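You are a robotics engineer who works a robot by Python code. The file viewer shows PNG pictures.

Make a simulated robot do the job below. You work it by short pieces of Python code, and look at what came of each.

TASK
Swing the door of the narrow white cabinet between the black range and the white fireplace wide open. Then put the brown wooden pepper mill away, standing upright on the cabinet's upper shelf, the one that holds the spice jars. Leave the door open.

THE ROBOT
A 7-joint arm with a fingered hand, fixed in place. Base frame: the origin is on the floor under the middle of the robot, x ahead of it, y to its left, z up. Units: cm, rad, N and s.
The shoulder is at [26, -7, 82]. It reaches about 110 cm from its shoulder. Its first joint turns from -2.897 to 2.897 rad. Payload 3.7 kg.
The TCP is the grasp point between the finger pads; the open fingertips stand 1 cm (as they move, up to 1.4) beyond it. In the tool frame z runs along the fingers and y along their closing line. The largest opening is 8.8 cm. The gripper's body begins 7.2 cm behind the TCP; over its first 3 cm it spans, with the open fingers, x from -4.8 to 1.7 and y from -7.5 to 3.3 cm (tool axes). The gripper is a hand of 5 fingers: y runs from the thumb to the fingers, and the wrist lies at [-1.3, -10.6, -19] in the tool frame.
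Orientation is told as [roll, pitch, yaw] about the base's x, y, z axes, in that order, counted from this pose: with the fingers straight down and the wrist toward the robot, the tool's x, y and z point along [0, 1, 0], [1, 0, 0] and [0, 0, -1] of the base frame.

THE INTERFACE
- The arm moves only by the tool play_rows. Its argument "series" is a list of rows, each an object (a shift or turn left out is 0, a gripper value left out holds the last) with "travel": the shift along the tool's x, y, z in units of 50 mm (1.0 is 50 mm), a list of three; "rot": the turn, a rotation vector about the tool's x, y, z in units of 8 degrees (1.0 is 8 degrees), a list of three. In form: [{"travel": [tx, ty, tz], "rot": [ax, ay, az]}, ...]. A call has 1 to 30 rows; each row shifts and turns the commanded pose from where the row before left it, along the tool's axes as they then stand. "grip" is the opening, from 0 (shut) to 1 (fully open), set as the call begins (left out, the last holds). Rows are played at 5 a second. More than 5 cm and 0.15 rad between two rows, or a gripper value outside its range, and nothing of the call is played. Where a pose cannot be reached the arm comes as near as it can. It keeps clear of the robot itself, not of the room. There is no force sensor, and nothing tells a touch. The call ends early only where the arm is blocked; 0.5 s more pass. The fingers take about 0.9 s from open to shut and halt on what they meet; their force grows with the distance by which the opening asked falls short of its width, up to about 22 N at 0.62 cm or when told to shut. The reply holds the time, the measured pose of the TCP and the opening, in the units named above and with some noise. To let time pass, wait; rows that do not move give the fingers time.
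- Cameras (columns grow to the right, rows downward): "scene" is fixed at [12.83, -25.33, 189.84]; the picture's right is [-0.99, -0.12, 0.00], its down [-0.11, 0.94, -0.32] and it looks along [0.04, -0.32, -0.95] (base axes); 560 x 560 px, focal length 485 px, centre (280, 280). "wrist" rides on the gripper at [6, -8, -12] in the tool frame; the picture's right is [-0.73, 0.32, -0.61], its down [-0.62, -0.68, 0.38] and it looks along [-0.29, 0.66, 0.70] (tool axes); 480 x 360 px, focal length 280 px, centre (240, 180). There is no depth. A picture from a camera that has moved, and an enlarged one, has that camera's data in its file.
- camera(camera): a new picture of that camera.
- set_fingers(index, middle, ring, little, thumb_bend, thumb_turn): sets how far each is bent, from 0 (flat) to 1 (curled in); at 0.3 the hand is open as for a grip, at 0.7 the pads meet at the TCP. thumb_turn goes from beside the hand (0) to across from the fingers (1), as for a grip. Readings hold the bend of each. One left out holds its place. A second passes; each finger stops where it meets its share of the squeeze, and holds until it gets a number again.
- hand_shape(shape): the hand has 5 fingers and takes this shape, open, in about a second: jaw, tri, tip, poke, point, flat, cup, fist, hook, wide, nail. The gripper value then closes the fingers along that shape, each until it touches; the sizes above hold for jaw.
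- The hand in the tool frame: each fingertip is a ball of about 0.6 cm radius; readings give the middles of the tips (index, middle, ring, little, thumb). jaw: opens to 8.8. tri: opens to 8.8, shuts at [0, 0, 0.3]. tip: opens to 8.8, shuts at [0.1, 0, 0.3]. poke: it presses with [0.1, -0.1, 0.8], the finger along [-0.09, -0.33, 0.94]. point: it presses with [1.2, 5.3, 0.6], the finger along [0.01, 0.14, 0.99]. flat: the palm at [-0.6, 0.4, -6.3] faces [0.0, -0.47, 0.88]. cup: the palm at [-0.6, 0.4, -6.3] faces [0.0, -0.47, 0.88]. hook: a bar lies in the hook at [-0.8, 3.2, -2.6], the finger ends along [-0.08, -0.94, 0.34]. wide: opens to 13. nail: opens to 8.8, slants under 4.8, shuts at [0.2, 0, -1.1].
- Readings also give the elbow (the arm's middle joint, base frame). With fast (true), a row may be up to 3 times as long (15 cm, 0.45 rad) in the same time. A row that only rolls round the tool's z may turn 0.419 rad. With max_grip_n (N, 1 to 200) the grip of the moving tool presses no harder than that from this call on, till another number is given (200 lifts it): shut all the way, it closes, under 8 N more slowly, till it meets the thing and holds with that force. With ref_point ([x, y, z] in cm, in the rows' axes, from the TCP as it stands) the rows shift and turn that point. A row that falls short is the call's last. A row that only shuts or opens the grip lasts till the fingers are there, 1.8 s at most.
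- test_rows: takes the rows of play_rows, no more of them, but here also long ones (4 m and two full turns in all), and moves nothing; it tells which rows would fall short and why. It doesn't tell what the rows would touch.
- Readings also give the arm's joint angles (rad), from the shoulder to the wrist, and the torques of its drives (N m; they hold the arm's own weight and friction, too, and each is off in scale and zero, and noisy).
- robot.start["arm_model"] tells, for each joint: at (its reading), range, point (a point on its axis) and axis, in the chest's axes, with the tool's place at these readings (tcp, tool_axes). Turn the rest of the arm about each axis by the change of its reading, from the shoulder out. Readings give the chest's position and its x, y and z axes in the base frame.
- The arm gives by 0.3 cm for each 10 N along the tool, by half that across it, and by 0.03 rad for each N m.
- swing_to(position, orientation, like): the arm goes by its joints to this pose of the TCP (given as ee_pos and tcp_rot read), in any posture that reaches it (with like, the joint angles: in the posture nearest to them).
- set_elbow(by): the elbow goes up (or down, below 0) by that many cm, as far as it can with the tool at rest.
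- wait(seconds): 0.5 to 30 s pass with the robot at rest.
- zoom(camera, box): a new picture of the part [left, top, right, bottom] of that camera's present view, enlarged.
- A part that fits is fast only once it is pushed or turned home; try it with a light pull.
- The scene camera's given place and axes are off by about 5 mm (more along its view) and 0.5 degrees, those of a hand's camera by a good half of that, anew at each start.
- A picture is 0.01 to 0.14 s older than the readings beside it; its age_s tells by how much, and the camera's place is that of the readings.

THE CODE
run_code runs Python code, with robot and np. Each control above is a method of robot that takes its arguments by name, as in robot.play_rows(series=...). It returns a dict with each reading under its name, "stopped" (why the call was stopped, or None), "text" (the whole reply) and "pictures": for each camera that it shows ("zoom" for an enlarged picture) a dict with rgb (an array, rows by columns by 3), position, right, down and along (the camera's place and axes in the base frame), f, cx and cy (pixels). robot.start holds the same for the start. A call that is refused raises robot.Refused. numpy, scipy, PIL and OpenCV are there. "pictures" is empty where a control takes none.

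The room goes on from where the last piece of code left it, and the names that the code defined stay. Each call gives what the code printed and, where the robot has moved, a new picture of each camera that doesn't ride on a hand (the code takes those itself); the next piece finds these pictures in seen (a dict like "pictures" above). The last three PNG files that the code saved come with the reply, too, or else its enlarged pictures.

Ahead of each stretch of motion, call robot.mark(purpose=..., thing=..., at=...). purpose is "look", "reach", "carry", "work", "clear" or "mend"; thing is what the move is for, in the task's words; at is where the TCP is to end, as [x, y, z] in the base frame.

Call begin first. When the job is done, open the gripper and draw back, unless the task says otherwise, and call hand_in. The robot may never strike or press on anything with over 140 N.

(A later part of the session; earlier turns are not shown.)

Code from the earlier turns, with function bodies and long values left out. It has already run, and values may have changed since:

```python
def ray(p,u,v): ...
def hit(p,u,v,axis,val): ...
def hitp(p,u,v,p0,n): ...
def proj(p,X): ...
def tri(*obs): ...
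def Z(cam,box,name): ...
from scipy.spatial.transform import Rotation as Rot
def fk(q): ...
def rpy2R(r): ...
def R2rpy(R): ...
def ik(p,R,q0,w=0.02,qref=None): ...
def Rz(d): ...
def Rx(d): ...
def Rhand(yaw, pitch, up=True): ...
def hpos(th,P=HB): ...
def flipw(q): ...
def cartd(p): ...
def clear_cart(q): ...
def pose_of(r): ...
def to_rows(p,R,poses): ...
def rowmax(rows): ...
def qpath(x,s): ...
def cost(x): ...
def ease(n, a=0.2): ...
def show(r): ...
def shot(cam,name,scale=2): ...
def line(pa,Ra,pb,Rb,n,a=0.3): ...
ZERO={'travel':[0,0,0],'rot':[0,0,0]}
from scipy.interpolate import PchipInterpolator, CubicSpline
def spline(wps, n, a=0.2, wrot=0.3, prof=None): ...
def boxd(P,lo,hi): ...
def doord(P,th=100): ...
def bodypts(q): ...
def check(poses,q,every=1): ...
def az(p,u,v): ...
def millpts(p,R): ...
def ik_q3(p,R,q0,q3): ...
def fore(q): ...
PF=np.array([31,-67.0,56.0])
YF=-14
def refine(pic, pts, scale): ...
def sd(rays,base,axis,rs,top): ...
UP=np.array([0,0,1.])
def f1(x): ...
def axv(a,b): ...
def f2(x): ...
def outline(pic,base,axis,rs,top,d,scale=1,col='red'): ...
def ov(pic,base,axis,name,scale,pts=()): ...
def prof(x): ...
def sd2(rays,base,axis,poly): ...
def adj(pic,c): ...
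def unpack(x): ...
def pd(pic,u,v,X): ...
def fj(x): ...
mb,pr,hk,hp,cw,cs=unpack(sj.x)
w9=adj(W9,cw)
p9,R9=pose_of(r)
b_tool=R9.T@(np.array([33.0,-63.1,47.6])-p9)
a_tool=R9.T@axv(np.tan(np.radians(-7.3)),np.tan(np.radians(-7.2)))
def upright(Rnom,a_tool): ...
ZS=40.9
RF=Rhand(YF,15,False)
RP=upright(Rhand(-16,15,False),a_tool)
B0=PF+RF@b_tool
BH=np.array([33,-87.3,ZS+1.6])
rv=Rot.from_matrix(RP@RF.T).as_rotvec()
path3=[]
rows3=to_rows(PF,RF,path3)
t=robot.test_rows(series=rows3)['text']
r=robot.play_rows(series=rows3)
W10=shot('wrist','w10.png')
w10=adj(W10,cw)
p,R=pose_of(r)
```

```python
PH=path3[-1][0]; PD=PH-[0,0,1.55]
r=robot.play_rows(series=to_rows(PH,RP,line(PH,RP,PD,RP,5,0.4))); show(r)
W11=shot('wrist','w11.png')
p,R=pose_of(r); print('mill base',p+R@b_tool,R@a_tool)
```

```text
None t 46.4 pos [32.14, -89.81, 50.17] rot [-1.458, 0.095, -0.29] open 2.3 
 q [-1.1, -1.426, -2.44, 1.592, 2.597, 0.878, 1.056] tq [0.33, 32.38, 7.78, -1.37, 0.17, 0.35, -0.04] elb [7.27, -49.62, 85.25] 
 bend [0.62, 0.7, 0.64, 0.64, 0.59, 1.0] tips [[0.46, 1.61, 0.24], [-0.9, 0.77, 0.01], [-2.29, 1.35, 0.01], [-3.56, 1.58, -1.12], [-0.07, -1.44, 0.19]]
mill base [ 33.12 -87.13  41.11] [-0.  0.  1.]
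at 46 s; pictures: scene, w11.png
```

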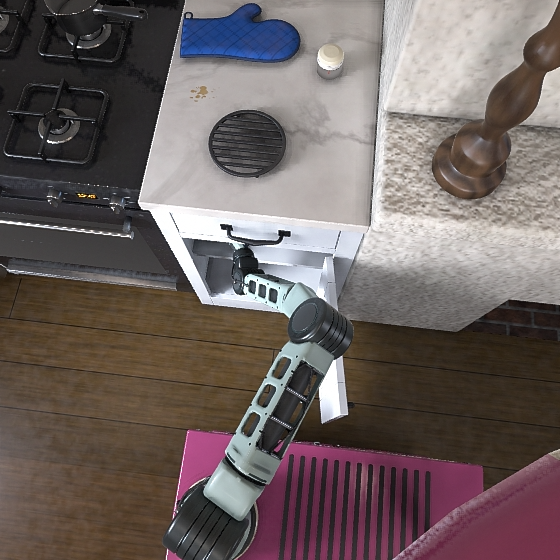

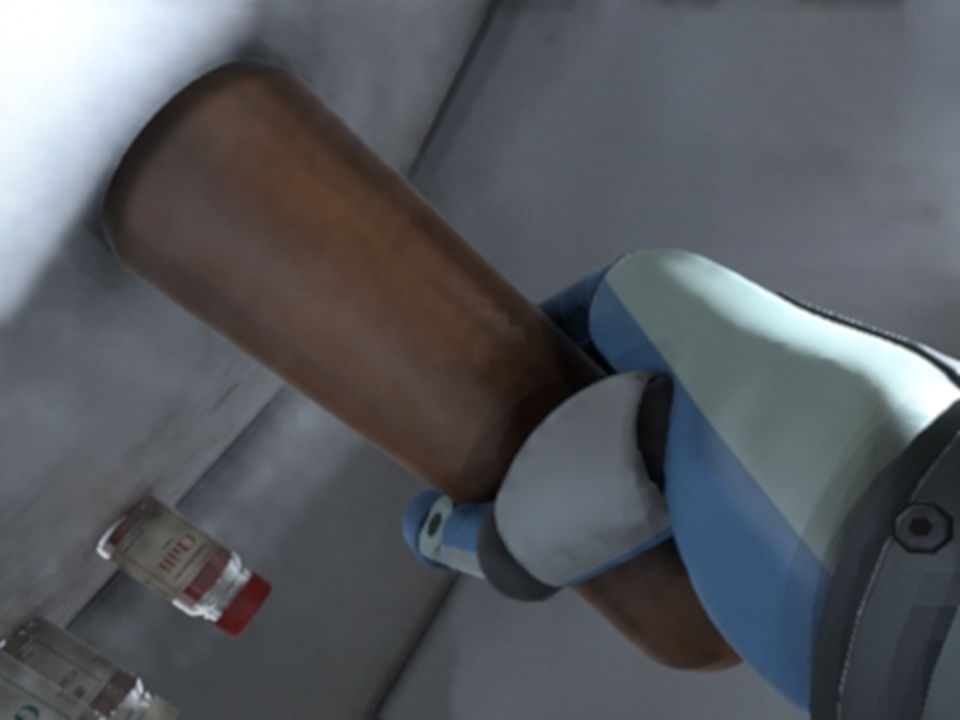

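```python
dW=RP[:,2].copy(); dW[2]=0; dW/=np.linalg.norm(dW)
PE=PD-dW*24+[0,0,4]
robot.mark(purpose='clear',thing='brown wooden pepper mill',at=[float(x) for x in PE])
r=robot.play_rows(series=[ZERO],grip=1.0); show(r)
W12=shot('wrist','w12.png'); print(dW,PE)
```

```text
None t 48.1 pos [32.08, -89.87, 50.01] rot [-1.455, 0.096, -0.286] open 8.66 
 q [-1.1, -1.429, -2.44, 1.588, 2.595, 0.876, 1.056] tq [-0.46, 34.63, 9.18, -2.09, -0.35, 0.78, 0.1] elb [7.16, -49.74, 84.95] 
 bend [0.31, 0.3, 0.3, 0.29, 0.3, 0.97] tips [[0.5, 4.9, 0.16], [-0.96, 5.03, 0.42], [-2.27, 5.1, 0.01], [-3.58, 4.88, -1.64], [-0.02, -5.05, 0.04]]
[-0.29 -0.96  0.  ] [ 39.07 -67.03  54.01]
at 48 s; pictures: scene, w12.png
```

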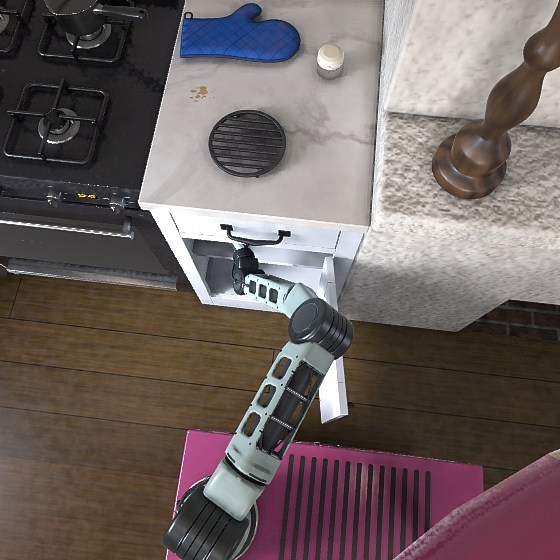

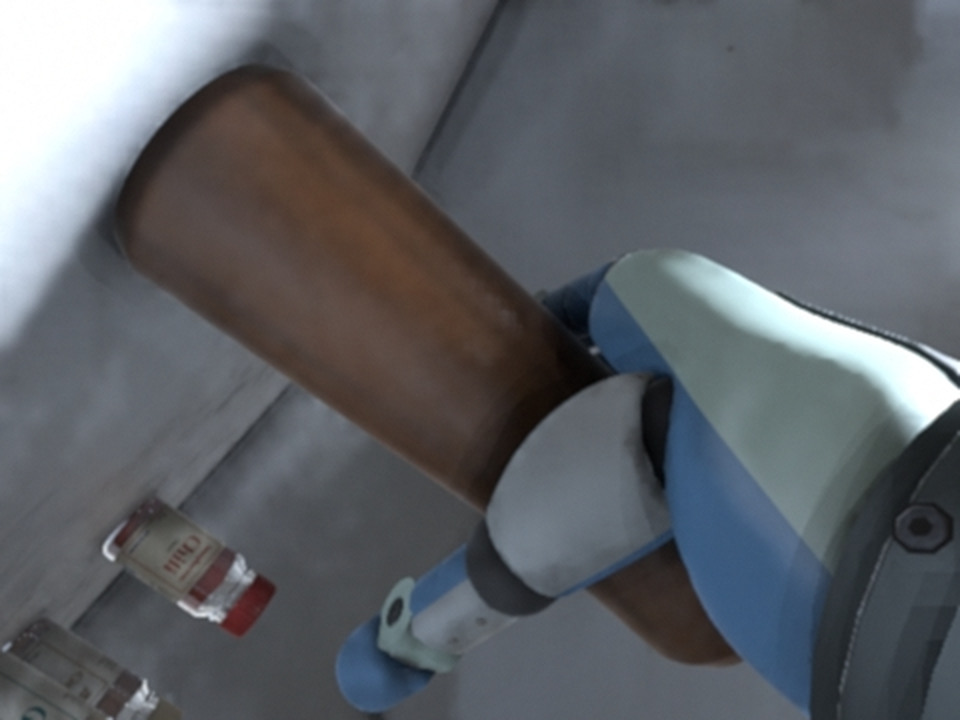

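```python
PE=np.array([35,-65,54.])
wps=np.array([PD,PD-dW*4+[0,0,0.1],PD-dW*8+[0,0,0.5],[35,-74,52.3],PE])
u=np.r_[0,np.cumsum(np.linalg.norm(np.diff(wps,axis=0),axis=1))];u/=u[-1]
Pp=PchipInterpolator(u,wps)(ease(13,0.35))
rows4=to_rows(PD,RP,[(x,RP) for x in Pp]); print(rowmax(rows4))
t=robot.test_rows(series=rows4)['text']; print(t); assert 'every row is in reach' in t
robot.mark(purpose='clear',thing='brown wooden pepper mill',at=[float(x) for x in PE])
r=robot.play_rows(series=rows4); show(r)
W13=shot('wrist','w13.png')
Z27=Z('scene',[170,200,400,430],'z27.png')
Z28=Z('scene',[185,220,275,310],'z28.png')
w13=adj(W13,cw)
for h in (0,17.5): print(proj(w13,[33.1,-87.2,41.2+h])*2)
```

```text
(np.float64(2.6691047463605515), np.float64(0.0))
every row is in reach
fingertips at the last pose, as now bent (base frame): [[39.7, -66.4, 52.9], [39.8, -66.8, 54.3], [40.1, -66.7, 55.7], [40.5, -65.2, 57.2], [30.3, -63.6, 54.4]]
None t 51.6 pos [35.0, -64.86, 53.75] rot [-1.455, 0.096, -0.286] open 8.65 
 q [-1.002, -1.333, -2.47, 2.293, 2.679, 1.396, 0.794] tq [-0.13, 27.88, 8.48, 1.36, -0.72, 0.74, -0.1] elb [3.26, -47.22, 89.8] 
 bend [0.3, 0.3, 0.3, 0.3, 0.3, 0.97] tips [[0.5, 4.9, 0.16], [-0.96, 5.03, 0.42], [-2.27, 5.1, 0.01], [-3.58, 4.88, -1.64], [-0.02, -5.05, 0.04]]
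[140.96 397.09]
[379.15 569.79]
at 52 s; pictures: scene, w13.png, z27.png, z28.png
```

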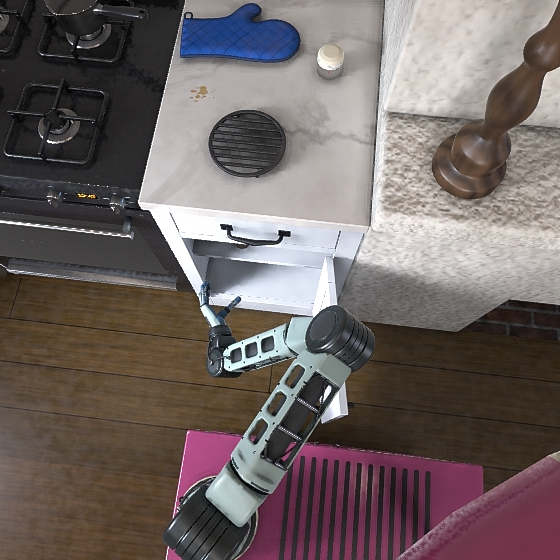

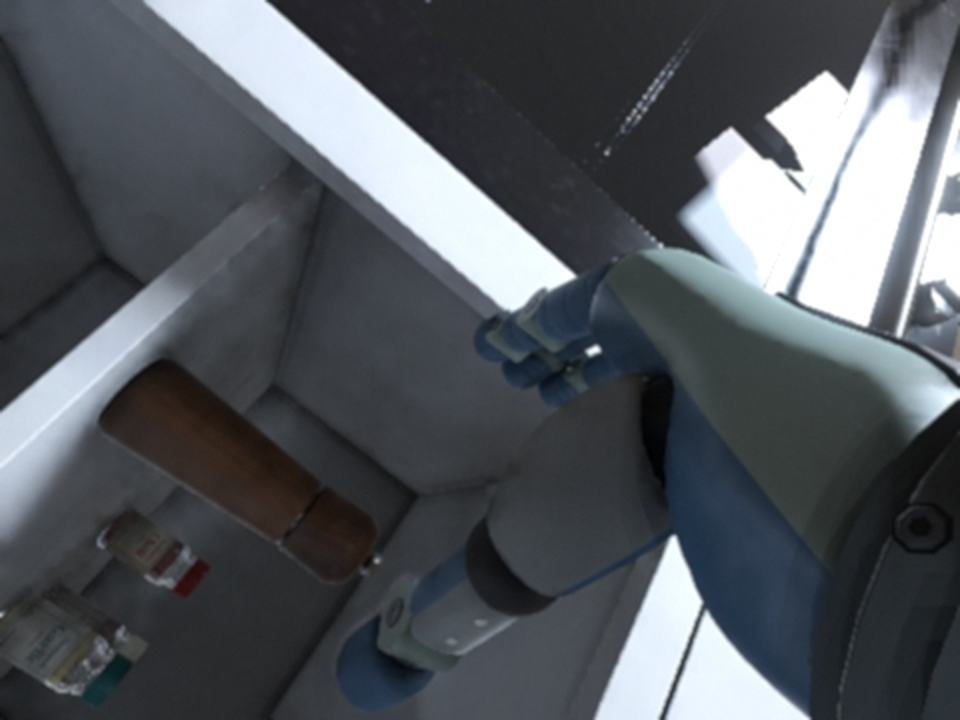

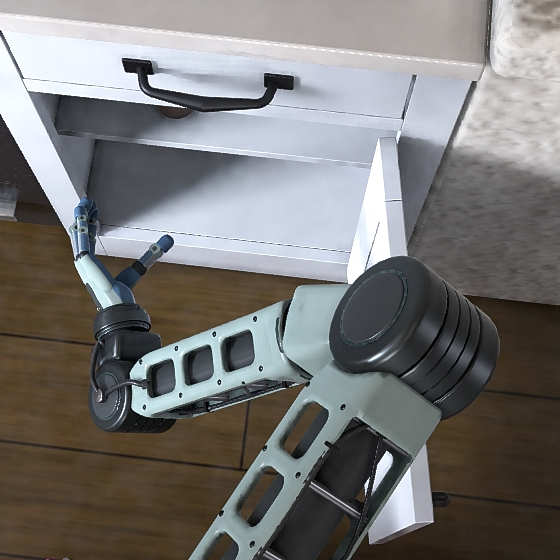

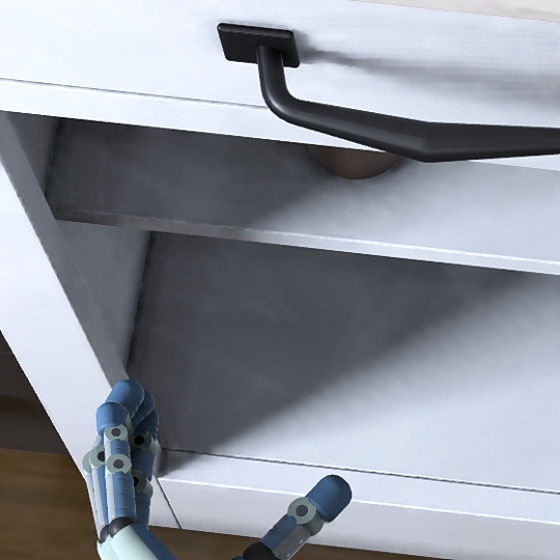

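Request:
hand_in()

```text
Handed in.
```

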